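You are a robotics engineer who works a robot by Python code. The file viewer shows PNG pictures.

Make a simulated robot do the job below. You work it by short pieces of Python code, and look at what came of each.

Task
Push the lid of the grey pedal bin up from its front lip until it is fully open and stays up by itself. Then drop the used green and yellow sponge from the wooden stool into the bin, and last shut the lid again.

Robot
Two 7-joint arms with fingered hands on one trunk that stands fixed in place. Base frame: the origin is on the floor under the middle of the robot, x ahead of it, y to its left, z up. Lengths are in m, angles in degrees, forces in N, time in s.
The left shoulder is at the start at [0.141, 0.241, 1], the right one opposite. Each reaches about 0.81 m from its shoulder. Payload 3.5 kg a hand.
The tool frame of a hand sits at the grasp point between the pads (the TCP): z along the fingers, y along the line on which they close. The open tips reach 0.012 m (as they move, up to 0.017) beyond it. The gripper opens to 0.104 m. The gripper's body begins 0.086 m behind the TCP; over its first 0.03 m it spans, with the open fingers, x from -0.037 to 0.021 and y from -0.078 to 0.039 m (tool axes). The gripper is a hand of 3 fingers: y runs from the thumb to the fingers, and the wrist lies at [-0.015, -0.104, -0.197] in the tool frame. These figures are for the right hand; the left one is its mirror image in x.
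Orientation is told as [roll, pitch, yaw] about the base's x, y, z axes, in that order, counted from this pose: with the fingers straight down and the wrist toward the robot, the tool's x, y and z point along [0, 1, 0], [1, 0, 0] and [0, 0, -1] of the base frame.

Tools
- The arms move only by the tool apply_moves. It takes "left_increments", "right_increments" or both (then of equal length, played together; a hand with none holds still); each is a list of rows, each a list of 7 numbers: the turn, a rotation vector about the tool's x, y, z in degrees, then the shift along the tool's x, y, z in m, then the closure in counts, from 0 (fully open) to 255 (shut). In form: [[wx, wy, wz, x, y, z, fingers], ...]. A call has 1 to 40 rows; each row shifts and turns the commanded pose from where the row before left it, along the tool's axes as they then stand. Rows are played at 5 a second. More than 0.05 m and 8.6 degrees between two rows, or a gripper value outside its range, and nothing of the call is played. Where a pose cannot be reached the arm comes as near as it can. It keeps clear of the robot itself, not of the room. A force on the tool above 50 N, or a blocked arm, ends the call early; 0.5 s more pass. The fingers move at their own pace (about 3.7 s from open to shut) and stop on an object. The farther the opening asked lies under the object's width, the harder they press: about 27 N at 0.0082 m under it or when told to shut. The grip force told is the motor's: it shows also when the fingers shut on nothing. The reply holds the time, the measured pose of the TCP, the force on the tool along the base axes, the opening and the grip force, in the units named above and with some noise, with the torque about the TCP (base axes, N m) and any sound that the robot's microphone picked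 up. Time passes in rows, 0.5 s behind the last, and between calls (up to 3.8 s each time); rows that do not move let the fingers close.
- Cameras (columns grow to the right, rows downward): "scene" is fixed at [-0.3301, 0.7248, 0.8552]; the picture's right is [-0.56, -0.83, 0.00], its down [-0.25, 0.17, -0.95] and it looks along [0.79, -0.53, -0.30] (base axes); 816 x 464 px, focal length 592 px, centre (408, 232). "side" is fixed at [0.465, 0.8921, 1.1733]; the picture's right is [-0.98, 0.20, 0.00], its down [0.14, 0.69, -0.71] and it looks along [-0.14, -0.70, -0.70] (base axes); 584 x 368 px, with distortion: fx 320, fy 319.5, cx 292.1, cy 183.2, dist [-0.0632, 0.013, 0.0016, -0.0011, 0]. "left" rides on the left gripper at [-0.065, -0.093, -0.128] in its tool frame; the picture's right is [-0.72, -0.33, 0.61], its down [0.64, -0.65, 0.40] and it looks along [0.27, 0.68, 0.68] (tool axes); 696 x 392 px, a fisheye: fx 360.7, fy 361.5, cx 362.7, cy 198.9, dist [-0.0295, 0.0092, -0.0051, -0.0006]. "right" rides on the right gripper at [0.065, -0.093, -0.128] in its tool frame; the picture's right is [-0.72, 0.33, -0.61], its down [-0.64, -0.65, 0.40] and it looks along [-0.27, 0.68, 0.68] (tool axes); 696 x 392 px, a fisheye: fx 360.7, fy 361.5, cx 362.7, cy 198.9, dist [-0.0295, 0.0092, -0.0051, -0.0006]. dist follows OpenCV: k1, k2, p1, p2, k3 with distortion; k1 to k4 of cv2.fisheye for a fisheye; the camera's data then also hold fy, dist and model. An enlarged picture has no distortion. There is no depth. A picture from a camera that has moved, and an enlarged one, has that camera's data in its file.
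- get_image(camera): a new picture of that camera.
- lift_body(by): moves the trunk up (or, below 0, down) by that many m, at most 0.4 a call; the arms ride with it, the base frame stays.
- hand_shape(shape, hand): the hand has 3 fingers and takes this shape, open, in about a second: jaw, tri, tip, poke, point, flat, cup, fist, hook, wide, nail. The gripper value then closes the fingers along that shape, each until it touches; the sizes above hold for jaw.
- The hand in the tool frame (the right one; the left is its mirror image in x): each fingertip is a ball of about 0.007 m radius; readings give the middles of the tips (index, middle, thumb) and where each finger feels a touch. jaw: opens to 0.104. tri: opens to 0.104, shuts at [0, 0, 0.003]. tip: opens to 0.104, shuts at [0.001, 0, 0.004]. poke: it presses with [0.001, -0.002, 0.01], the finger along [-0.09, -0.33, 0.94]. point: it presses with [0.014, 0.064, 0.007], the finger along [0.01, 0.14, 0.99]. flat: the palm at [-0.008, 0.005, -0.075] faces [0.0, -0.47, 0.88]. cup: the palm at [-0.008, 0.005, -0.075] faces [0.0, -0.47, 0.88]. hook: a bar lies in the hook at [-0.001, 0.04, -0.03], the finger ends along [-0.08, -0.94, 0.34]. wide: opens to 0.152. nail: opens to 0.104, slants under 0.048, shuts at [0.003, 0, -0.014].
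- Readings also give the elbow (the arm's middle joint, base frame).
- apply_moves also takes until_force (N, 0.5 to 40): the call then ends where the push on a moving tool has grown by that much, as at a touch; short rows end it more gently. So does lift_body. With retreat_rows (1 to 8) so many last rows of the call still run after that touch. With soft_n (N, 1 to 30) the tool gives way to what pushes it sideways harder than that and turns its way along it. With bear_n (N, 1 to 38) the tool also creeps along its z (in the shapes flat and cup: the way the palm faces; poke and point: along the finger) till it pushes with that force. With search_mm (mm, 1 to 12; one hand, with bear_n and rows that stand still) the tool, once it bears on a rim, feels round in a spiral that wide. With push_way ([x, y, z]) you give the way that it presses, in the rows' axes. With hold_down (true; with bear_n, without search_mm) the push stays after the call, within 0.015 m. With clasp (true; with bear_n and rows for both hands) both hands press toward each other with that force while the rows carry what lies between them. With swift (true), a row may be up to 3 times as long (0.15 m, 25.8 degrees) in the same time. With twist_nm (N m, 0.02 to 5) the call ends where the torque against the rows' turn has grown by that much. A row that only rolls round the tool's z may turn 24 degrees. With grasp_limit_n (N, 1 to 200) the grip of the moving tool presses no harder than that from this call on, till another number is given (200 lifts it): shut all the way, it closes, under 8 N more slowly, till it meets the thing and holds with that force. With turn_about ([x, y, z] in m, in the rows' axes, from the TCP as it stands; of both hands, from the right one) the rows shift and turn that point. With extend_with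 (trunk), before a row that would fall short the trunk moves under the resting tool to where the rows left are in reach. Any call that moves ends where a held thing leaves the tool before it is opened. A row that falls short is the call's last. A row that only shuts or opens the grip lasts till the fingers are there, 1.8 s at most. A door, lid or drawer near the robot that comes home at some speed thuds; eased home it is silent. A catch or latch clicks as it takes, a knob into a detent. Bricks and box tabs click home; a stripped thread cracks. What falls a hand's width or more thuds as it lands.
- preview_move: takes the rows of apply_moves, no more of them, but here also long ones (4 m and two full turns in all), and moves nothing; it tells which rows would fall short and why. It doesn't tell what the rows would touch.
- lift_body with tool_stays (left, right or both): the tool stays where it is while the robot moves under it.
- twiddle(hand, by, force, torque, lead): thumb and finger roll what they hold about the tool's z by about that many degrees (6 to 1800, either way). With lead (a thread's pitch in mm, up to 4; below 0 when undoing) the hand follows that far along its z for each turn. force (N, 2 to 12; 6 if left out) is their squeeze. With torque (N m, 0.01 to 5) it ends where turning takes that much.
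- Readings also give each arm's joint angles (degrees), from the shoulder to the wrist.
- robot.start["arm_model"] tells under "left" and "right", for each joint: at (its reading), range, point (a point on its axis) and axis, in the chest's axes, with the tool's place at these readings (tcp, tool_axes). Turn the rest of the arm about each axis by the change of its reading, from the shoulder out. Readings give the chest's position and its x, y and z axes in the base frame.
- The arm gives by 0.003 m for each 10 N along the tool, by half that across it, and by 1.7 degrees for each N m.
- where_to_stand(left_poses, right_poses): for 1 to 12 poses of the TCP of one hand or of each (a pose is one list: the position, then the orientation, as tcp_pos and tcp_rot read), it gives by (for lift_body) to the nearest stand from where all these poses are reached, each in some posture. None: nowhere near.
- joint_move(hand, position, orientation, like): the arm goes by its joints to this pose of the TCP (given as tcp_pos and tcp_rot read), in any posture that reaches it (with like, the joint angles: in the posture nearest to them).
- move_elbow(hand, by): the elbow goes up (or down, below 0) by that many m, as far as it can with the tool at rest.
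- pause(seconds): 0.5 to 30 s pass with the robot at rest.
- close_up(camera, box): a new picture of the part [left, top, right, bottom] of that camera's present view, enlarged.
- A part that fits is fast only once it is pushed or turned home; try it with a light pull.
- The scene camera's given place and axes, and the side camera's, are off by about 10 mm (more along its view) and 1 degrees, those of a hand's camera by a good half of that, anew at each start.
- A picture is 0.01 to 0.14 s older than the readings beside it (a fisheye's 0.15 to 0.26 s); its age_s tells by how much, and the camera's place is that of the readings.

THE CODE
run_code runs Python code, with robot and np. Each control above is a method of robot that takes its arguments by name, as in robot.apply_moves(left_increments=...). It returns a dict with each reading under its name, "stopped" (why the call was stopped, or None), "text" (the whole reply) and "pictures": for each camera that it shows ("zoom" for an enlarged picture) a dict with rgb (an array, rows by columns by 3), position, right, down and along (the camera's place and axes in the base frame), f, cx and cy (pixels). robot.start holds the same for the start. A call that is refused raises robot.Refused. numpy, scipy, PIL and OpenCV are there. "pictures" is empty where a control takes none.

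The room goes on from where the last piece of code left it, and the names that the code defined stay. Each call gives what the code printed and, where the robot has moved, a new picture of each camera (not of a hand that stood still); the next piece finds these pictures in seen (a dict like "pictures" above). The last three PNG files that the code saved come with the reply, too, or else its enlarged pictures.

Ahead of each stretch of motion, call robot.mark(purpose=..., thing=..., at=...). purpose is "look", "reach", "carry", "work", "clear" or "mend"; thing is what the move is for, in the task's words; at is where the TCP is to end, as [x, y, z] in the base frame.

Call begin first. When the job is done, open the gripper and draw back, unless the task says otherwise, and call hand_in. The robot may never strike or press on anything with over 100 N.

Request:
begin()

```text
The code runs in /workdir/runs/start0.
time_s: 0.0
left_tcp_pos: [0.4435, 0.3529, 0.8315]
left_tcp_rot: [0.0, 0.0, -0.1]
left_ft_force: [-0.2, -0.5, 0.5]
left_torque: [0.02, 0.02, 0.01]
left_width: 0.1035
left_grip_force: 0.0
left_shape: jaw
left_fingertips: [[-0.0052, 0.0579, 0.0026], [0.0105, 0.0587, 0.0041], [-0.0008, -0.059, 0.0022]]
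left_joint angles: [4.7, 71.2, 32.0, 143.3, 65.9, -86.7, 41.2]
left_elbow: [0.1429, 0.5277, 0.915]
right_tcp_pos: [0.5057, 0.0022, 0.8304]
right_tcp_rot: [0.0, 0.2, 0.0]
right_ft_force: [0.0, -0.3, 1.3]
right_torque: [-0.02, -0.03, 0.04]
right_width: 0.1037
right_grip_force: 0.2
right_shape: jaw
right_fingertips: [[0.0053, 0.058, 0.0029], [-0.0111, 0.0586, 0.0045], [-0.0004, -0.0597, 0.0013]]
right_joint angles: [122.1, 14.7, -95.7, 118.5, -116.5, 91.2, -75.3]
right_elbow: [0.4322, -0.2894, 1.0602]
trunk travel left (down, up): [-0.101, 0.653]
chest position: [0.121, 0.0002, 1.0081]
chest axes: [[0.9411, 0.0, -0.3381], [0.0, 1.0, 0.0], [0.3381, 0.0, 0.9411]]
at 0 s; pictures: scene, right, left, side
```

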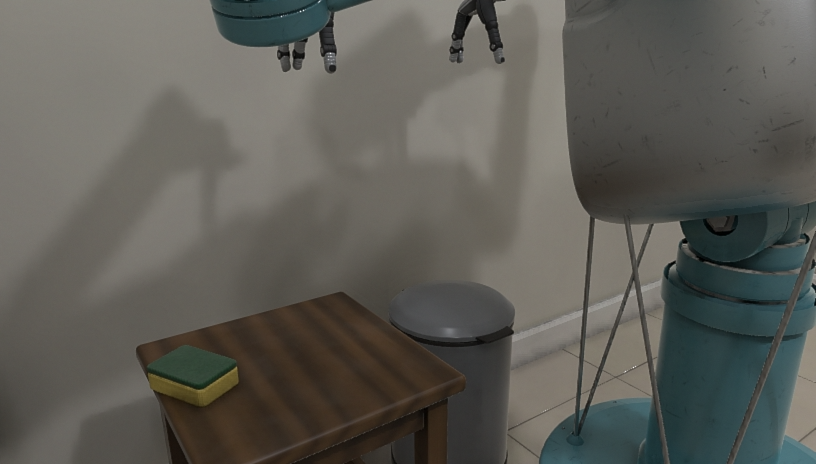

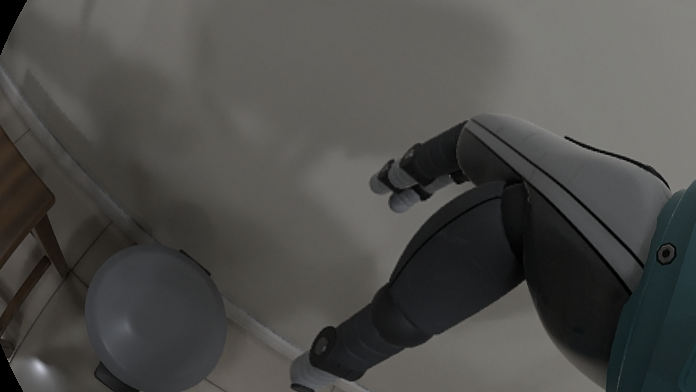

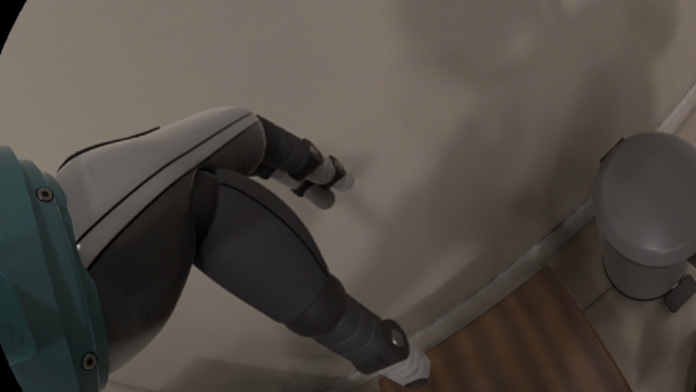

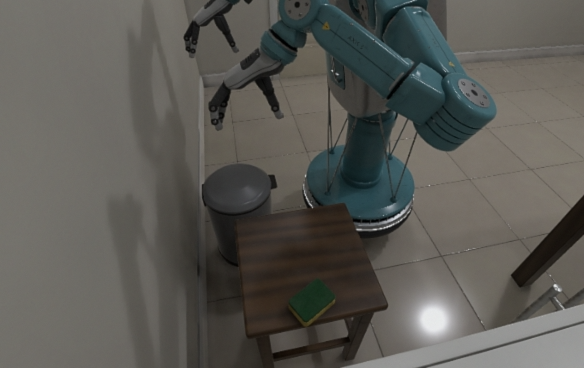

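```python
import json
s=robot.start
for k,v in s.items():
    if k=='pictures':
        for c,p in v.items():
            print(c,{kk:(vv if kk!='rgb' else vv.shape) for kk,vv in p.items()})
    else: print(k,v)
from PIL import Image
z1=robot.close_up(camera='scene',box=[370,260,540,380])['pictures']['zoom']
z2=robot.close_up(camera='side',box=[185,145,305,275])['pictures']['zoom']
z3=robot.close_up(camera='scene',box=[120,320,280,420])['pictures']['zoom']
print({k:(v if k!='rgb' else v.shape) for k,v in z2.items()})
```

```text
stopped None
text time_s: 0.0
left_tcp_pos: [0.4435, 0.3529, 0.8315]
left_tcp_rot: [0.0, 0.0, -0.1]
left_ft_force: [-0.2, -0.5, 0.5]
left_torque: [0.02, 0.02, 0.01]
left_width: 0.1035
left_grip_force: 0.0
left_shape: jaw
left_fingertips: [[-0.0052, 0.0579, 0.0026], [0.0105, 0.0587, 0.0041], [-0.0008, -0.059, 0.0022]]
left_joint angles: [4.7, 71.2, 32.0, 143.3, 65.9, -86.7, 41.2]
left_elbow: [0.1429, 0.5277, 0.915]
right_tcp_pos: [0.5057, 0.0022, 0.8304]
right_tcp_rot: [0.0, 0.2, 0.0]
right_ft_force: [0.0, -0.3, 1.3]
right_torque: [-0.02, -0.03, 0.04]
right_width: 0.1037
right_grip_force: 0.2
right_shape: jaw
right_fingertips: [[0.0053, 0.058, 0.0029], [-0.0111, 0.0586, 0.0045], [-0.0004, -0.0597, 0.0013]]
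right_joint angles: [122.1, 14.7, -95.7, 118.5, -116.5, 91.2, -75.3]
right_elbow: [0.4322, -0.2894, 1.0602]
trunk travel left (down, up): [-0.101, 0.653]
chest position: [0.121, 0.0002, 1.0081]
chest axes: [[0.9411, 0.0, -0.3381], [0.0, 1.0, 0.0], [0.3381, 0.0, 0.9411]]
time_s 0.0
left_tcp_pos [0.4435, 0.3529, 0.8315]
left_tcp_rot [0.0, 0.0, -0.1]
left_ft_force [-0.2, -0.5, 0.5]
left_torque [0.02, 0.02, 0.01]
left_width 0.1035
left_grip_force 0.0
left_shape jaw
left_fingertips [[-0.0052, 0.0579, 0.0026], [0.0105, 0.0587, 0.0041], [-0.0008, -0.059, 0.0022]]
left_joint angles [4.7, 71.2, 32.0, 143.3, 65.9, -86.7, 41.2]
left_elbow [0.1429, 0.5277, 0.915]
right_tcp_pos [0.5057, 0.0022, 0.8304]
right_tcp_rot [0.0, 0.2, 0.0]
right_ft_force [0.0, -0.3, 1.3]
right_torque [-0.02, -0.03, 0.04]
right_width 0.1037
right_grip_force 0.2
right_shape jaw
right_fingertips [[0.0053, 0.058, 0.0029], [-0.0111, 0.0586, 0.0045], [-0.0004, -0.0597, 0.0013]]
right_joint angles [122.1, 14.7, -95.7, 118.5, -116.5, 91.2, -75.3]
right_elbow [0.4322, -0.2894, 1.0602]
trunk travel left (down, up) [-0.101, 0.653]
chest position [0.121, 0.0002, 1.0081]
chest axes [[0.9411, 0.0, -0.3381], [0.0, 1.0, 0.0], [0.3381, 0.0, 0.9411]]
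scene {'position': array([-0.3301,  0.7248,  0.8552]), 'right': array([-0.5587, -0.8294,  0.    ]), 'down': array([-0.2478,  0.1669, -0.9543]), 'along': array([ 0.7915, -0.5332, -0.2988]), 'f': 592.3, 'cx': 408.0, 'cy': 232.0, 'age_s': 0.043, 'rgb': (464, 816, 3)}
right {'position': array([0.4143, 0.0666, 0.9583]), 'right': array([ 0.3266, -0.7185,  0.6141]), 'down': array([-0.6538, -0.6409, -0.4022]), 'along': array([ 0.6825, -0.2702, -0.6791]), 'f': 360.7, 'cx': 362.7, 'cy': 198.9, 'fy': 361.5, 'dist': array([-0.0295,  0.0092, -0.0051, -0.0006]), 'model': 'fisheye', 'age_s': 0.167, 'rgb': (392, 696, 3)}
left {'position': array([0.3502, 0.2891, 0.9599]), 'right': array([-0.3253, -0.7196, -0.6135]), 'down': array([-0.6537,  0.6398, -0.4039]), 'along': array([ 0.6832,  0.2696, -0.6786]), 'f': 360.7, 'cx': 362.7, 'cy': 198.9, 'fy': 361.5, 'dist': array([-0.0295,  0.0092, -0.0051, -0.0006]), 'model': 'fisheye', 'age_s': 0.221, 'rgb': (392, 696, 3)}
side {'position': array([0.465 , 0.8921, 1.1733]), 'right': array([-0.9801,  0.1986,  0.    ]), 'down': array([ 0.1391,  0.6864, -0.7138]), 'along': array([-0.1418, -0.6996, -0.7004]), 'f': 320.0, 'cx': 292.1, 'cy': 183.2, 'fy': 319.5, 'dist': array([-0.0632,  0.013 ,  0.0016, -0.0011,  0.    ]), 'model': 'radial', 'age_s': 0.016, 'rgb': (368, 584, 3)}
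arm_model {'left': {'at': [4.66, 71.24, 32.02, 143.3, 65.93, -86.71, 41.17], 'range': [[-66.0, 170.0], [-23.0, 147.0], [-147.0, 147.0], [2.0, 144.0], [-164.0, 164.0], [-115.0, 115.0], [-172.0, 172.0]], 'point': [[0.02, 0.1735, 0.0], [0.02, 0.2405, 0.0], [0.0224, 0.3262, -0.029], [0.051, 0.531, -0.0803], [0.1109, 0.4926, -0.0195], [0.198, 0.3682, 0.0935], [0.244, 0.3682, 0.0634]], 'axis': [[0.0, -1.0, 0.0], [0.9967, 0.0, 0.0812], [-0.0261, -0.9469, 0.3205], [0.5936, -0.2726, -0.7572], [-0.4598, 0.6573, -0.5971], [-0.361, -0.7527, -0.5505], [-0.8364, 0.0002, 0.5482]], 'slides': [False, False, False, False, False, False, False], 'tcp': [0.3629, 0.3531, -0.0568], 'tool_axes': [[0.0002, 1.0, 0.0], [0.9411, -0.0002, 0.338], [0.338, 0.0, -0.9411]]}, 'right': {'at': [122.12, 14.65, -95.69, 118.46, -116.54, 91.17, -75.26], 'range': [[-66.0, 170.0], [-23.0, 147.0], [-147.0, 147.0], [2.0, 144.0], [-164.0, 164.0], [-115.0, 115.0], [-172.0, 172.0]], 'point': [[0.02, -0.1735, 0.0], [0.02, -0.2405, 0.0], [0.0941, -0.2634, 0.0465], [0.2748, -0.2892, 0.1566], [0.2852, -0.1962, 0.1523], [0.2555, -0.0132, 0.1142], [0.3015, -0.0132, 0.084]], 'axis': [[0.0, -1.0, 0.0], [0.5317, 0.0, -0.8469], [0.8194, -0.253, 0.5144], [-0.5079, 0.096, 0.8561], [-0.1566, 0.9669, -0.2013], [-0.5309, -0.2543, -0.8084], [0.8359, 0.0, -0.5489]], 'slides': [False, False, False, False, False, False, False], 'tcp': [0.4203, 0.0019, -0.0363], 'tool_axes': [[0.0, 1.0, 0.0001], [0.9414, 0.0, 0.3372], [0.3372, 0.0001, -0.9414]]}}
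{'position': array([0.465 , 0.8921, 1.1733]), 'right': array([-0.9801,  0.1986,  0.    ]), 'down': array([ 0.1391,  0.6864, -0.7138]), 'along': array([-0.1418, -0.6996, -0.7004]), 'f': 906.8, 'cx': 426.8, 'cy': 109.2, 'age_s': 0.016, 'rgb': (372, 584, 3)}
at 0 s; pictures: 002_zoom.png, 003_zoom.png, 004_zoom.png
```

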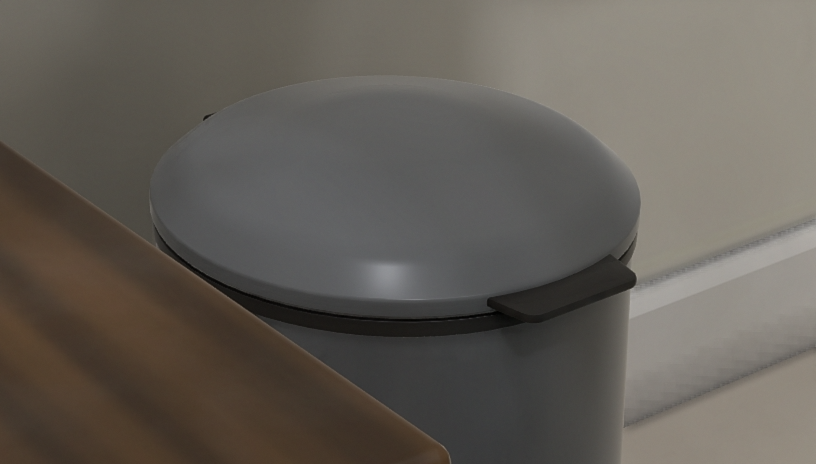

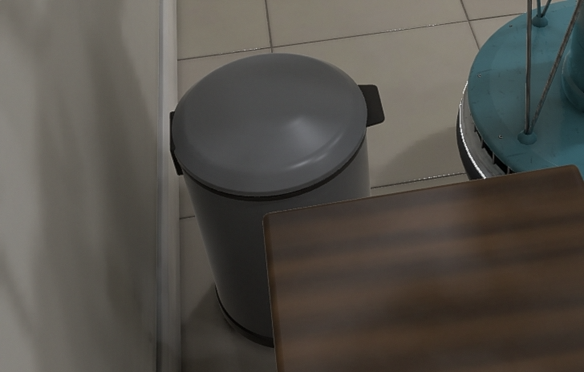

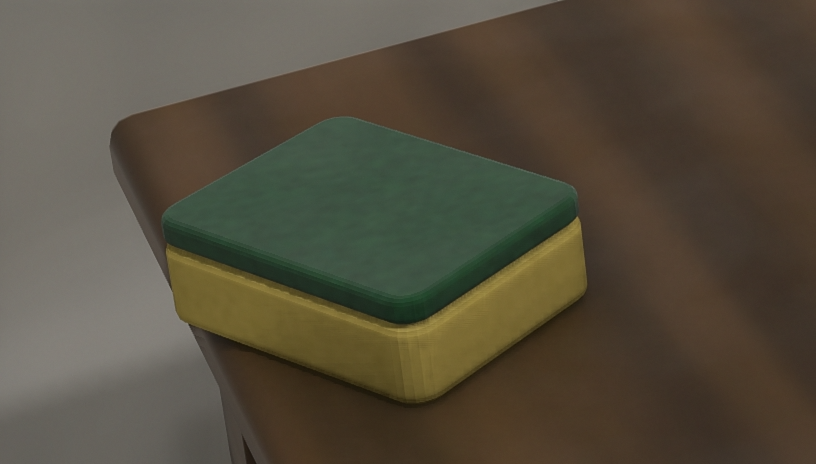

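```python
z4=robot.close_up(camera='right',box=[60,220,260,392])['pictures']['zoom']
z5=robot.close_up(camera='left',box=[560,110,696,330])['pictures']['zoom']
z6=robot.close_up(camera='side',box=[225,195,405,345])['pictures']['zoom']
for z in (z1,z2,z3,z4,z5,z6): print({k:(v if k!='rgb' else v.shape) for k,v in z.items()})
```

```text
{'position': array([-0.3301,  0.7248,  0.8552]), 'right': array([-0.5587, -0.8294,  0.    ]), 'down': array([-0.2478,  0.1669, -0.9543]), 'along': array([ 0.7915, -0.5332, -0.2988]), 'f': 2290.0, 'cx': 226.3, 'cy': -108.3, 'age_s': 0.043, 'rgb': (464, 816, 3)}
{'position': array([0.465 , 0.8921, 1.1733]), 'right': array([-0.9801,  0.1986,  0.    ]), 'down': array([ 0.1391,  0.6864, -0.7138]), 'along': array([-0.1418, -0.6996, -0.7004]), 'f': 906.8, 'cx': 426.8, 'cy': 109.2, 'age_s': 0.016, 'rgb': (372, 584, 3)}
{'position': array([-0.3301,  0.7248,  0.8552]), 'right': array([-0.5587, -0.8294,  0.    ]), 'down': array([-0.2478,  0.1669, -0.9543]), 'along': array([ 0.7915, -0.5332, -0.2988]), 'f': 2748.0, 'cx': 1373.1, 'cy': -408.3, 'age_s': 0.043, 'rgb': (464, 816, 3)}
{'position': array([0.4143, 0.0666, 0.9583]), 'right': array([ 0.3266, -0.7185,  0.6141]), 'down': array([-0.6538, -0.6409, -0.4022]), 'along': array([ 0.6825, -0.2702, -0.6791]), 'f': 639.5, 'cx': 883.6, 'cy': 47.3, 'age_s': 0.167, 'rgb': (696, 696, 3)}
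{'position': array([0.3502, 0.2891, 0.9599]), 'right': array([-0.3253, -0.7196, -0.6135]), 'down': array([-0.6537,  0.6398, -0.4039]), 'along': array([ 0.6832,  0.2696, -0.6786]), 'f': 711.0, 'cx': -410.4, 'cy': 272.8, 'age_s': 0.221, 'rgb': (696, 696, 3)}
{'position': array([0.465 , 0.8921, 1.1733]), 'right': array([-0.9801,  0.1986,  0.    ]), 'down': array([ 0.1391,  0.6864, -0.7138]), 'along': array([-0.1418, -0.6996, -0.7004]), 'f': 774.7, 'cx': 234.5, 'cy': -28.7, 'age_s': 0.016, 'rgb': (372, 584, 3)}
at 0 s; pictures: 005_zoom.png, 006_zoom.png, 007_zoom.png
```

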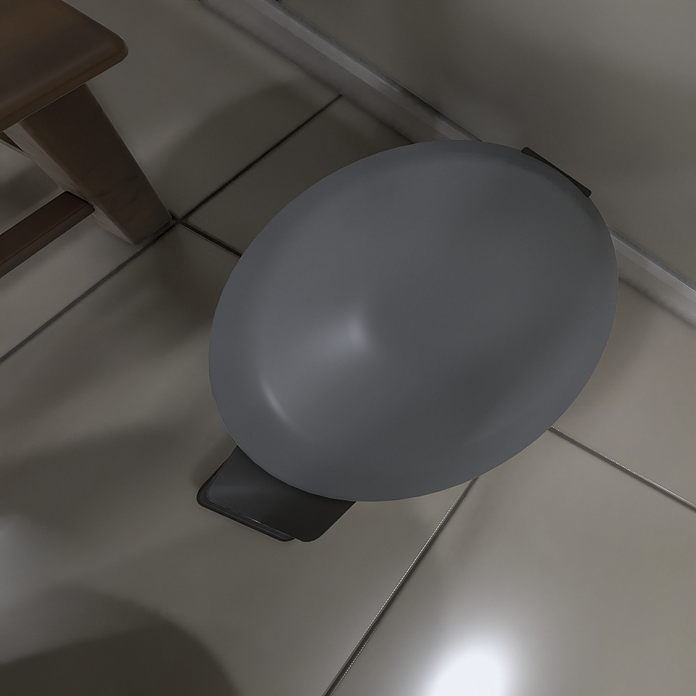

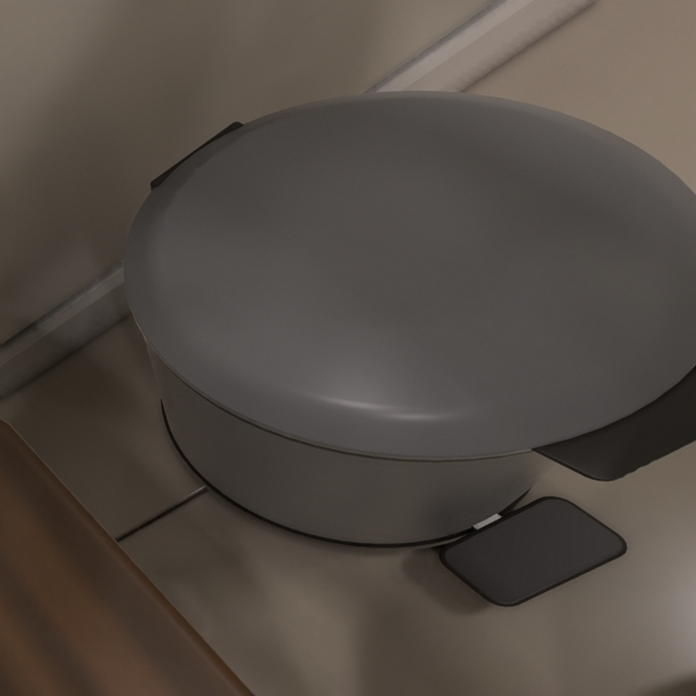

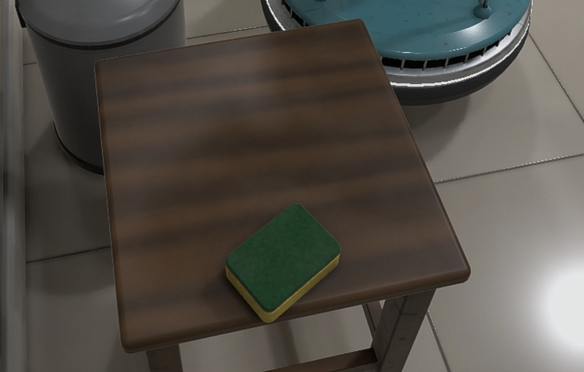

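```python
import cv2
def ray(p,u,v):
    if p.get('model')=='fisheye':
        K=np.array([[p['f'],0,p['cx']],[0,p['fy'],p['cy']],[0,0,1]])
        x,y=cv2.fisheye.undistortPoints(np.array([[[u,v]]],float),K,np.array(p['dist']))[0,0]
    elif p.get('model')=='radial':
        K=np.array([[p['f'],0,p['cx']],[0,p['fy'],p['cy']],[0,0,1]])
        x,y=cv2.undistortPoints(np.array([[[u,v]]],float),K,np.array(p['dist']))[0,0]
    else:
        x,y=(u-p['cx'])/p['f'],(v-p['cy'])/p['f']
    d=p['right']*x+p['down']*y+p['along']
    return np.array(p['position']),d/np.linalg.norm(d)
def tri(*obs):
    A=np.zeros((3,3));b=np.zeros(3);rs=[ray(*o) for o in obs]
    for o,d in rs:
        M=np.eye(3)-np.outer(d,d);A+=M;b+=M@o
    X=np.linalg.solve(A,b)
    return X.round(4),[round(float(np.linalg.norm(np.cross(X-o,d))),4) for o,d in rs]
def onz(p,u,v,z):
    o,d=ray(p,u,v);return (o+d*(z-o[2])/d[2]).round(4)
def proj(p,X):
    X=np.atleast_2d(np.array(X,float))-p['position']
    c=np.stack([X@p['right'],X@p['down'],X@p['along']],1)
    if p.get('model')=='fisheye':
        K=np.array([[p['f'],0,p['cx']],[0,p['fy'],p['cy']],[0,0,1]])
        return cv2.fisheye.projectPoints(c[None],np.zeros(3),np.zeros(3),K,np.array(p['dist']))[0][0]
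    if p.get('model')=='radial':
        K=np.array([[p['f'],0,p['cx']],[0,p['fy'],p['cy']],[0,0,1]])
        return cv2.projectPoints(c,np.zeros(3),np.zeros(3),K,np.array(p['dist']))[0][:,0]
    return np.stack([p['cx']+p['f']*c[:,0]/c[:,2],p['cy']+p['f']*c[:,1]/c[:,2]],1)
print('lip root +y',tri((z1,488,299),(z2,367,127),(z4,237,447),(z5,533,449)))
print('lip root -y',tri((z1,611,256),(z2,358,85),(z4,355,501)))
print('lip out +y',tri((z1,535,318),(z2,385,122),(z4,200,497),(z5,606,482)))
print('lip out -y',tri((z1,639,277),(z2,377,85),(z4,311,545)))
print('hinge +y',tri((z2,171,150),(z4,524,148),(z5,151,184)))
print('hinge -y',tri((z2,171,113),(z4,591,192),(z5,237,122)))
print('stool corner far -y',tri((s['pictures']['scene'],343,291),(z2,263,213),(z4,130,45),(z5,5,420)))
print('stool corner near -y',tri((s['pictures']['scene'],467,378),(z2,577,166)))
print('stool corner far +y',tri((z3,112,120),(z6,122,350)))
for n,a,b in [('A',(340,112),(223,260)),('B',(584,188),(297,201)),('C',(408,303),(343,249)),('D',(157,214),(268,311))]:
    print('sponge',n,tri((z3,*a),(z6,*b)))
```

```text
lip root +y (array([0.3867, 0.0919, 0.3598]), [0.0046, 0.0072, 0.007, 0.003])
lip root -y (array([0.3879, 0.0166, 0.3616]), [0.0027, 0.0079, 0.0064])
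lip out +y (array([0.362 , 0.0865, 0.3593]), [0.0037, 0.0066, 0.006, 0.0033])
lip out -y (array([0.3632, 0.0215, 0.3619]), [0.0031, 0.0078, 0.0062])
hinge +y (array([0.6259, 0.085 , 0.3597]), [0.0044, 0.0059, 0.0015])
hinge -y (array([0.6266, 0.0176, 0.359 ]), [0.0051, 0.0069, 0.0021])
stool corner far -y (array([0.518 , 0.2819, 0.4477]), [0.0068, 0.0056, 0.0071, 0.0043])
stool corner near -y (array([0.1795, 0.2899, 0.4524]), [0.001, 0.001])
stool corner far +y (array([0.5122, 0.6223, 0.4495]), [0.0011, 0.0011])
sponge A (array([0.4112, 0.5756, 0.4837]), [0.002, 0.002])
sponge B (array([0.3296, 0.5325, 0.4848]), [0.0025, 0.0025])
sponge C (array([0.2999, 0.5874, 0.4838]), [0.0021, 0.0021])
sponge D (array([0.3811, 0.6295, 0.4835]), [0.0026, 0.0026])
at 0 s; pictures: none, as the robot has not moved
```

```python
z7=robot.close_up(camera='scene',box=[260,0,530,100])['pictures']['zoom']
z8=robot.close_up(camera='side',box=[170,20,300,140])['pictures']['zoom']
z9=robot.close_up(camera='scene',box=[455,310,535,360])['pictures']['zoom']
```

```text
at 0 s; pictures: 008_zoom.png, 009_zoom.png, 010_zoom.png
```

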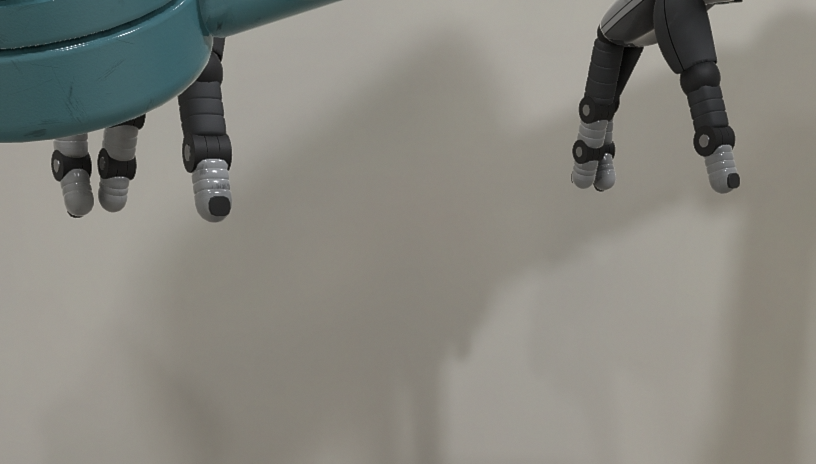

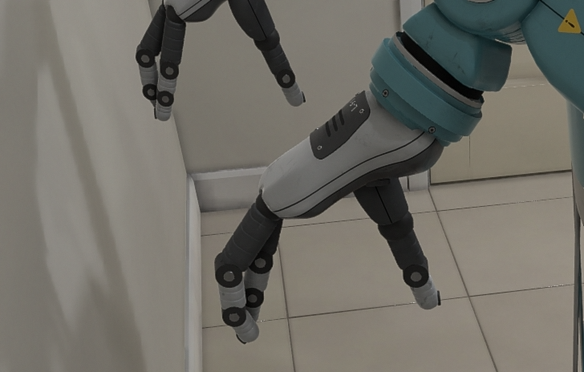

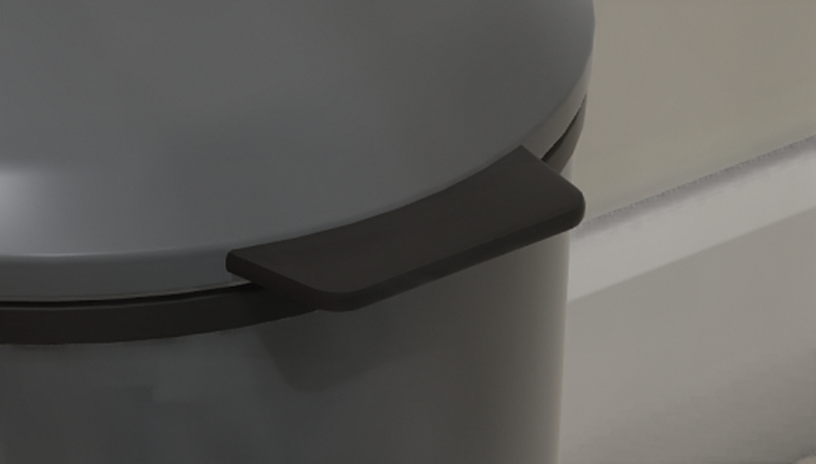

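```python
from scipy.spatial.transform import Rotation as Rot, Slerp
from scipy.optimize import least_squares
R0=np.array([[0,1,0],[1,0,0],[0,0,-1.]]).T
def Rm(rpy): return Rot.from_euler('xyz',rpy,degrees=True).as_matrix()@R0
def rpy(R): return Rot.from_matrix(R@R0.T).as_euler('xyz',degrees=True)
def tips(r,h): return np.array(r[h+'_tcp_pos'])+np.array(r[h+'_fingertips'])@Rm(r[h+'_tcp_rot']).T
TL,TR=tips(s,'left'),tips(s,'right')
P=s['pictures']
print(proj(z7,TL),proj(z7,TR),proj(z8,TL),proj(z8,TR),proj(P['right'],TR),proj(P['left'],TL),sep='\n')
known=[('scene',z7,TL[0],(113,197)),('scene',z7,TL[1],(79,201)),('scene',z7,TL[2],(213,204)),
('scene',z7,TR[0],(584,178)),('scene',z7,TR[1],(604,180)),('scene',z7,TR[2],(723,180)),
('side',z8,TL[1],(247,331)),('side',z8,TL[2],(428,298)),('side',z8,TR[0],(164,113)),('side',z8,TR[2],(296,99))]
pts={
'lr+':[('scene',z9,(227,251)),('side',z2,(367,127)),('right',z4,(237,447)),('left',z5,(533,449))],
'lr-':[('scene',z9,(521,146)),('side',z2,(358,85)),('right',z4,(355,501))],
'lo+':[('scene',z9,(332,299)),('side',z2,(385,122)),('left',z5,(606,482))],
'lo-':[('scene',z9,(594,198)),('side',z2,(377,85)),('right',z4,(311,546))],
'h+':[('side',z2,(171,150)),('right',z4,(524,148)),('left',z5,(151,184)),('scene',z1,(205,117))],
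'h-':[('side',z2,(171,113)),('right',z4,(591,192)),('left',z5,(237,122))],
'sf-':[('scene',P['scene'],(343,291)),('side',z2,(263,213)),('right',z4,(128,43)),('left',z5,(5,420))],
'sn-':[('scene',P['scene'],(467,378)),('side',z2,(577,166))],
'sf+':[('scene',z3,(112,120)),('side',z6,(122,350))],
'A':[('scene',z3,(340,112)),('side',z6,(223,260))],
'B':[('scene',z3,(584,188)),('side',z6,(297,201))],
'C':[('scene',z3,(408,303)),('side',z6,(343,249))],
'D':[('scene',z3,(157,214)),('side',z6,(268,311))]}
cams=['scene','side','right','left']
def corr(p,c6):
    q=dict(p);Rr=Rot.from_rotvec(c6[:3]).as_matrix()
    B=np.stack([p['right'],p['down'],p['along']],1)
    B2=B@Rr
    q['right'],q['down'],q['along']=B2.T
    q['position']=p['position']+B@c6[3:]
    return q
names=list(pts)
x0=np.r_[np.zeros(24),np.concatenate([tri(*[(p,*uv) for c,p,uv in pts[n]])[0] for n in names])]
def res(x):
    C={c:x[6*i:6*i+6] for i,c in enumerate(cams)};r=[]
    for c in cams:
        k=1 if c in('scene','side') else .6
        r+=list(C[c][:3]/np.radians(.7*k))+list(C[c][3:]/(np.array([.007,.007,.012])*k))
    def e(c,p,X,uv):
        q=corr(p,C[c]);d=(X-q['position'])@q['along']
        return list((proj(q,X)[0]-uv)/q['f']*d/0.0013)
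    for c,p,X,uv in known: r+=e(c,p,X,uv)
    for i,n in enumerate(names):
        for c,p,uv in pts[n]: r+=e(c,p,x[24+3*i:27+3*i],uv)
    return np.array(r)
sol=least_squares(res,x0)
CC={c:sol.x[6*i:6*i+6] for i,c in enumerate(cams)}
for c in cams: print(c,np.degrees(CC[c][:3]).round(2),CC[c][3:].round(4))
cov=np.linalg.inv(sol.jac.T@sol.jac)
PT={n:sol.x[24+3*i:27+3*i] for i,n in enumerate(names)}
for i,n in enumerate(names): print(n,PT[n].round(4),np.sqrt(np.diag(cov))[24+3*i:27+3*i].round(4))
print(np.sqrt(np.mean(sol.fun[24:]**2)))
```

```text
[[134.15078924 197.73625278]
 [103.43760711 201.48811958]
 [238.13939204 203.77438493]]
[[603.05695925 188.51344572]
 [623.13244802 190.80912024]
 [742.29717562 189.06437804]]
[[243.75097817 311.20769149]
 [243.69513396 326.89138638]
 [423.53701829 294.85358286]]
[[159.21033002 110.64640632]
 [159.4139437  105.18385731]
 [292.02417721  95.38261395]]
[[381.51177812 186.50387818]
 [399.50346249 205.09627245]
 [305.9822268  384.15894029]]
[[343.80782711 184.15687717]
 [326.4643124  201.61925797]
 [421.95424246 377.13530641]]
scene [-0.61  0.09  0.55] [ 0.0071 -0.0077 -0.0002]
side [-0.07 -0.27  0.09] [ 0.0002 -0.0024 -0.0015]
right [-0.11 -0.03 -0.08] [-0.0001  0.0015 -0.0073]
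left [ 0.05 -0.09  0.08] [-0.0017 -0.0017 -0.001 ]
lr+ [0.3854 0.0896 0.3565] [0.0025 0.0022 0.0026]
lr- [0.3855 0.0127 0.3574] [0.0026 0.0025 0.0027]
lo+ [0.3611 0.0837 0.3553] [0.0026 0.0024 0.0028]
lo- [0.3601 0.0172 0.3576] [0.0025 0.0025 0.0027]
h+ [0.6266 0.0851 0.3605] [0.0028 0.0024 0.0027]
h- [0.6276 0.0169 0.359 ] [0.0028 0.0027 0.0034]
sf- [0.5171 0.2809 0.4478] [0.0024 0.0019 0.0022]
sn- [0.1805 0.2812 0.446 ] [0.0026 0.0022 0.0027]
sf+ [0.5164 0.6179 0.4472] [0.0026 0.0022 0.0027]
A [0.4144 0.5707 0.4814] [0.0024 0.002  0.0025]
B [0.3322 0.5272 0.482 ] [0.0025 0.0019 0.0025]
C [0.3024 0.5829 0.4819] [0.0026 0.0019 0.0026]
D [0.3841 0.6253 0.4822] [0.0025 0.002  0.0026]
0.33368845969820443
at 0 s; pictures: none, as the robot has not moved
```

```python
c4=corr(z4,CC['right']);c5=corr(z5,CC['left']);c1=corr(z1,CC['scene']);c2=corr(z2,CC['side']);c9=corr(z9,CC['scene'])
out=[(209,365),(240,255),(330,175),(450,140),(560,170),(617,270),(590,380),(550,428),(480,475),(380,501),(280,480),(225,430)]
Q=np.array([onz(c4,*uv,.357) for uv in out])
f=least_squares(lambda x:np.linalg.norm(Q[:,:2]-x[:2],axis=1)-x[2],[.5,.05,.12]);print('lid',f.x,f.fun.round(4))
print('skirting foot',onz(c4,340,95,0),onz(c4,410,141,0),onz(c2,180,217,0),onz(c2,178,60,0),onz(c1,625,428,0),onz(c1,815,349,0))
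print('pedal',[onz(c5,*uv,.025) for uv in[(437,550),(552,495),(630,548),(503,608)]])
print('lip under',onz(c9,335,311,.352),onz(c9,584,222,.352))
def overlay(p,XS,name,sc=1):
    im=p['rgb'].copy()
    im=np.clip(im*1.5,0,255).astype(np.uint8)
    if sc!=1: im=cv2.resize(im,None,fx=sc,fy=sc)
    for X in XS:
        for u,v in proj(p,X): cv2.circle(im,(int(round(u*sc)),int(round(v*sc))),1,(255,0,0),-1)
    Image.fromarray(im).save(name)
t=np.linspace(0,2*np.pi,90)
circ=lambda r,z:np.stack([f.x[0]+r*np.cos(t),f.x[1]+r*np.sin(t),0*t+z],1)
overlay(c1,[circ(f.x[2],.35),circ(f.x[2],.34),[[f.x[0],f.x[1],z] for z in np.arange(.35,.42,.01)]],'o1.png')
overlay(c2,[circ(f.x[2],.35),circ(f.x[2],.0),[[f.x[0],f.x[1],z] for z in np.arange(.35,.42,.01)]],'o2.png',2)
zz=robot.close_up(camera='side',box=[190,170,240,220])['pictures']['zoom']
Image.fromarray(np.clip(zz['rgb']*1.8,0,255).astype(np.uint8)).save('o3.png')
```

```text
lid [0.50433362 0.05091614 0.12468141] [-0.0006  0.0008 -0.0004 -0.      0.0001 -0.0006  0.001   0.0003 -0.0006
 -0.0004 -0.0002  0.0006]
skirting foot [0.6844 0.2952 0.    ] [0.6842 0.2019 0.    ] [ 0.6843 -0.1147  0.    ] [ 0.6858 -0.5148  0.    ] [ 0.6889 -0.3083  0.    ] [ 0.6889 -0.5028  0.    ]
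pedal [array([0.3766, 0.0881, 0.025 ]), array([0.3743, 0.0016, 0.025 ]), array([0.3275, 0.001 , 0.025 ]), array([0.3281, 0.0909, 0.025 ])]
lip under [0.3623 0.082  0.352 ] [0.3612 0.0184 0.352 ]
at 0 s; pictures: o1.png, o2.png, o3.png
```

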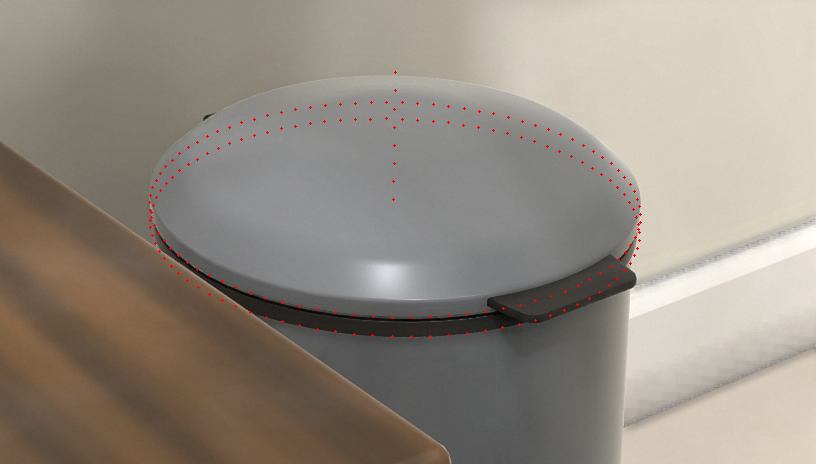

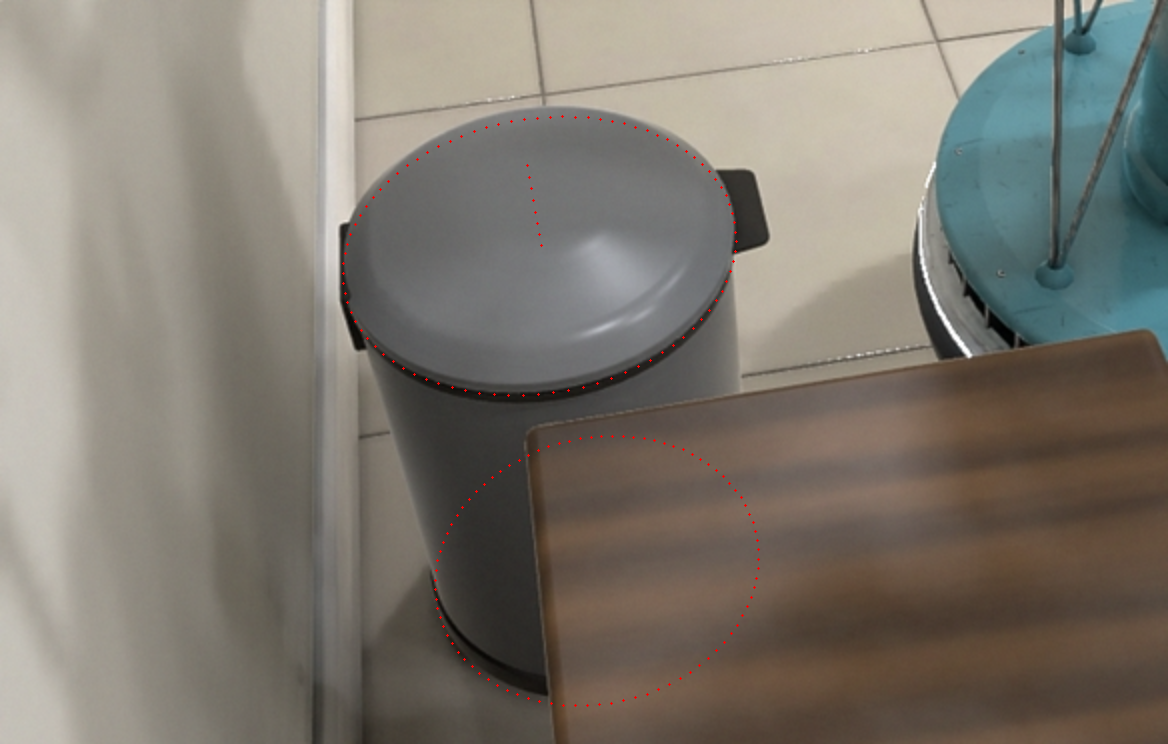

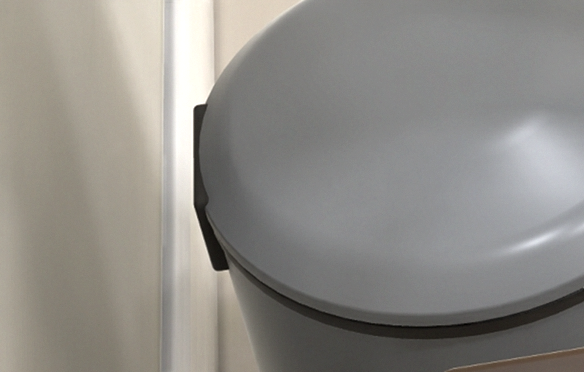

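```python
TIP=np.array([0.014,0.063,0.0]);FD=np.array([0.01,0.14,0.99])
def ori(pitch,yaw,roll=0): return Rm([roll,-pitch,yaw])
def pose(tip,R,off=TIP): return list(map(float,np.r_[np.array(tip)-R@off,rpy(R)].round(4)))
W=np.array([-0.015,-0.104,-0.197])
for pitch,yaw,roll in [(35,0,0),(45,0,0),(35,30,0),(45,30,0),(55,30,0),(45,45,0),(55,45,0),(65,45,0),(30,10,30),(45,10,30),(20,0,50)]:
    R=ori(pitch,yaw,roll);p=pose([0.368,0.05,0.333],R)
    r=robot.where_to_stand(right_poses=[p])
    print(pitch,yaw,roll,'fd',(R@FD).round(2),'wrist',(np.array(p[:3])+R@W).round(3),r['text'])
print(robot.where_to_stand(left_poses=[[0.358,0.5765,0.465,0,0,-62],[0.49,0.05,0.36,0,0,-62]])['text'])
for pitch,yaw in [(30,0),(30,25),(45,25),(45,45)]:
    print(pitch,yaw,robot.where_to_stand(right_poses=[[0.372,0.05,0.345,0,-pitch,yaw]])['text'])
```

```text
35 0 0 fd [ 0.68  0.01 -0.73] wrist [0.118 0.021 0.399] by: None
45 0 0 fd [ 0.8   0.01 -0.6 ] wrist [0.111 0.021 0.354] by: None
35 30 0 fd [ 0.59  0.35 -0.73] wrist [ 0.166 -0.1    0.399] by: None
45 30 0 fd [ 0.69  0.41 -0.6 ] wrist [ 0.16  -0.104  0.354] by: None
55 30 0 fd [ 0.77  0.45 -0.45] wrist [ 0.16  -0.104  0.309] by: None
45 45 0 fd [ 0.56  0.57 -0.6 ] wrist [ 0.207 -0.153  0.354] by: None
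55 45 0 fd [ 0.62  0.64 -0.45] wrist [ 0.207 -0.152  0.309] by: None
65 45 0 fd [ 0.67  0.68 -0.29] wrist [ 0.212 -0.147  0.265] by: None
30 10 30 fd [ 0.45  0.59 -0.67] wrist [ 0.17  -0.11   0.385] by: None
45 10 30 fd [ 0.6   0.62 -0.5 ] wrist [ 0.164 -0.111  0.325] by: None
20 0 50 fd [ 0.35  0.76 -0.54] wrist [ 0.175 -0.12   0.374] by: None
by: -0.1
30 0 by: None
30 25 by: None
45 25 by: None
45 45 by: -0.1
at 0 s; pictures: scene, side
```

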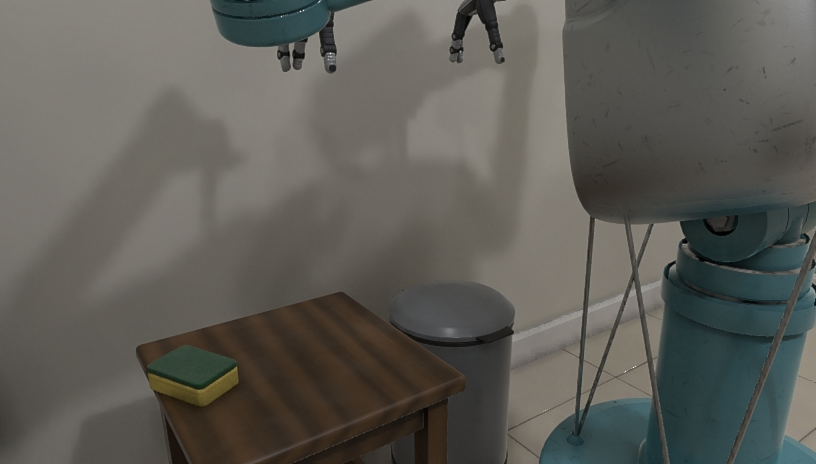

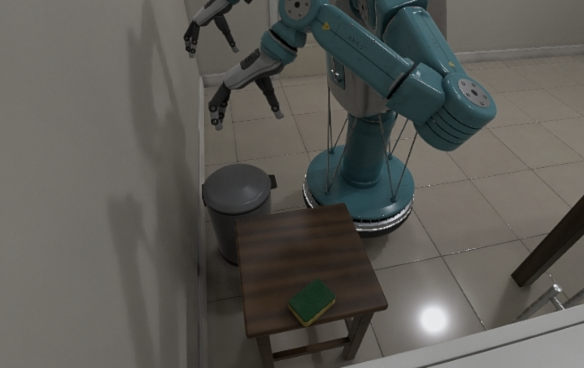

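```python
AM=s['arm_model']
def fk(h,q,cp,cA):
    m=AM[h];Rr=np.eye(3);tt=np.zeros(3);J=[]
    for i in range(7):
        p=np.array(m['point'][i]);a=np.array(m['axis'][i]);a/=np.linalg.norm(a)
        J.append(Rr@p+tt)
        Ri=Rot.from_rotvec(a*np.radians(q[i]-m['at'][i])).as_matrix()
        tt=tt+Rr@(p-Ri@p);Rr=Rr@Ri
    C=np.array(cA).T
    return np.array(cp)+C@(Rr@np.array(m['tcp'])+tt),C@Rr@np.array(m['tool_axes']).T,np.array(cp)+np.array(J)@C.T
for h in('left','right'):
    p,R,J=fk(h,s[h+'_joint angles'],s['chest position'],s['chest axes']);print(p.round(4),rpy(R).round(1),J.round(3),((J[5]-p)@R).round(3),((J[6]-p)@R).round(3),np.linalg.norm(J[3]-J[1]),np.linalg.norm(J[5]-J[3]))
def fori(az,dn,spin,fd=FD):
    # finger azimuth, depression, spin (0: palm down, +: thumb side up -> 180 palm up)
    d=np.array([np.cos(np.radians(az))*np.cos(np.radians(dn)),np.sin(np.radians(az))*np.cos(np.radians(dn)),-np.sin(np.radians(dn))])
    l=np.array([-np.sin(np.radians(az)),np.cos(np.radians(az)),0]);u=np.cross(d,l)
    f_=fd/np.linalg.norm(fd);x_=np.array([1.,0,0]);x_-=f_*(x_@f_);x_/=np.linalg.norm(x_)
    return Rot.from_rotvec(d*np.radians(spin)).as_matrix()@np.stack([l,u,d],1)@np.stack([x_,np.cross(f_,x_),f_],1).T
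import time;t0=time.time()
for dn in (20,35,50):
  for az in (0,30,60,90):
    o=[]
    for spin in (-135,-90,-45,0,45,90,135,180):
        R=fori(az,dn,spin);p=pose([0.368,0.05,0.335],R)
        r=robot.where_to_stand(right_poses=[p]);o.append(f"{spin}:{r['by']}")
    print(dn,az,o)
print(time.time()-t0)
```

```text
[0.4435 0.3532 0.832 ] [-0. -0.  0.] [[0.14  0.174 1.001]
 [0.14  0.241 1.001]
 [0.132 0.326 0.973]
 [0.142 0.531 0.915]
 [0.219 0.493 0.952]
 [0.339 0.368 1.029]
 [0.372 0.368 0.985]] [ 0.015 -0.104 -0.197] [ 0.015 -0.071 -0.153] 0.30298382392814505 0.27985404614265214
[0.5041 0.0016 0.8316] [-0.1  0.1 -0. ] [[ 0.14  -0.173  1.001]
 [ 0.14  -0.24   1.001]
 [ 0.225 -0.263  1.02 ]
 [ 0.433 -0.289  1.062]
 [ 0.441 -0.196  1.055]
 [ 0.4   -0.013  1.029]
 [ 0.433 -0.013  0.985]] [-0.015 -0.104 -0.197] [-0.015 -0.071 -0.153] 0.303012499874388 0.27990392926124286
20 0 ['-135:None', '-90:None', '-45:None', '0:None', '45:None', '90:None', '135:None', '180:-0.1']
20 30 ['-135:-0.1', '-90:-0.1', '-45:None', '0:None', '45:None', '90:None', '135:None', '180:-0.1']
20 60 ['-135:-0.1', '-90:-0.1', '-45:None', '0:None', '45:None', '90:None', '135:None', '180:-0.1']
20 90 ['-135:-0.1', '-90:None', '-45:None', '0:None', '45:None', '90:-0.1', '135:-0.1', '180:-0.1']
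35 0 ['-135:-0.1', '-90:-0.1', '-45:None', '0:None', '45:None', '90:None', '135:None', '180:-0.1']
35 30 ['-135:-0.1', '-90:-0.1', '-45:-0.1', '0:None', '45:None', '90:None', '135:None', '180:-0.1']
35 60 ['-135:-0.1', '-90:-0.1', '-45:-0.1', '0:None', '45:None', '90:None', '135:None', '180:-0.1']
35 90 ['-135:-0.1', '-90:-0.1', '-45:None', '0:None', '45:-0.1', '90:-0.1', '135:0.0', '180:-0.1']
50 0 ['-135:-0.1', '-90:-0.1', '-45:None', '0:None', '45:None', '90:None', '135:None', '180:-0.1']
50 30 ['-135:-0.1', '-90:-0.1', '-45:-0.1', '0:None', '45:None', '90:None', '135:-0.1', '180:-0.1']
50 60 ['-135:-0.1', '-90:-0.1', '-45:-0.1', '0:-0.1', '45:None', '90:None', '135:-0.1', '180:-0.1']
50 90 ['-135:-0.1', '-90:-0.1', '-45:-0.1', '0:-0.1', '45:-0.1', '90:-0.1', '135:-0.1', '180:-0.1']
12.99875521659851
at 0 s; pictures: scene, side
```

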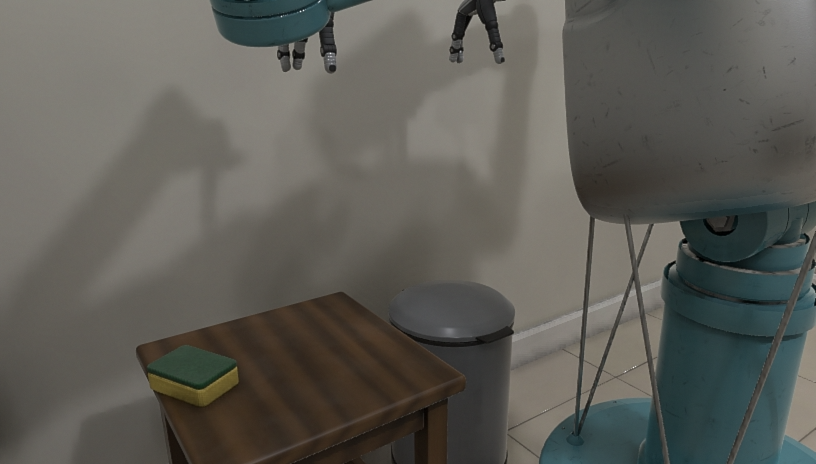

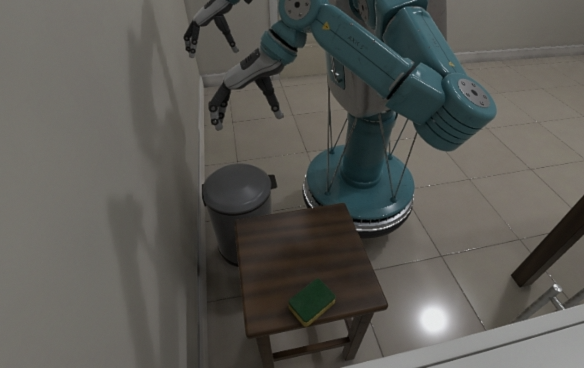

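```python
FT=np.array([0,0.106,-0.019])
for pitch in (0,10,20,30):
    print('flat',pitch,[(yaw,robot.where_to_stand(right_poses=[pose([0.345,0.05,0.33],ori(pitch,yaw),FT),pose([0.368,0.05,0.33],ori(pitch,yaw),FT)])['by']) for yaw in (0,15,25,35,45,60)])
TH=np.array([0,-0.03,0.003])
for pitch in (25,35,45,55,65):
    print('thumb R',pitch,[(yaw,robot.where_to_stand(right_poses=[pose([0.35,0.05,0.335],ori(pitch,yaw),TH),pose([0.368,0.05,0.335],ori(pitch,yaw),TH)])['by']) for yaw in (0,15,25,35,45,60)])
    print('thumb L',pitch,[(yaw,robot.where_to_stand(left_poses=[pose([0.35,0.05,0.335],ori(pitch,-yaw),TH),pose([0.368,0.05,0.335],ori(pitch,-yaw),TH)])['by']) for yaw in (0,15,25,35,45,60)])
```

```text
flat 0 [(0, None), (15, None), (25, None), (35, None), (45, None), (60, -0.1)]
flat 10 [(0, None), (15, None), (25, None), (35, None), (45, None), (60, -0.1)]
flat 20 [(0, None), (15, None), (25, None), (35, None), (45, None), (60, -0.1)]
flat 30 [(0, None), (15, None), (25, None), (35, None), (45, None), (60, -0.1)]
thumb R 25 [(0, None), (15, None), (25, None), (35, None), (45, -0.1), (60, -0.1)]
thumb L 25 [(0, None), (15, -0.1), (25, -0.1), (35, -0.1), (45, -0.1), (60, -0.1)]
thumb R 35 [(0, None), (15, None), (25, None), (35, None), (45, -0.1), (60, -0.1)]
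thumb L 35 [(0, None), (15, None), (25, None), (35, -0.1), (45, -0.1), (60, -0.1)]
thumb R 45 [(0, None), (15, None), (25, None), (35, None), (45, None), (60, -0.1)]
thumb L 45 [(0, None), (15, None), (25, None), (35, -0.1), (45, -0.1), (60, -0.1)]
thumb R 55 [(0, None), (15, None), (25, None), (35, None), (45, None), (60, -0.1)]
thumb L 55 [(0, None), (15, None), (25, None), (35, -0.1), (45, -0.1), (60, -0.1)]
thumb R 65 [(0, None), (15, None), (25, None), (35, None), (45, None), (60, None)]
thumb L 65 [(0, None), (15, None), (25, None), (35, -0.1), (45, -0.1), (60, -0.1)]
at 0 s; pictures: scene, side
```

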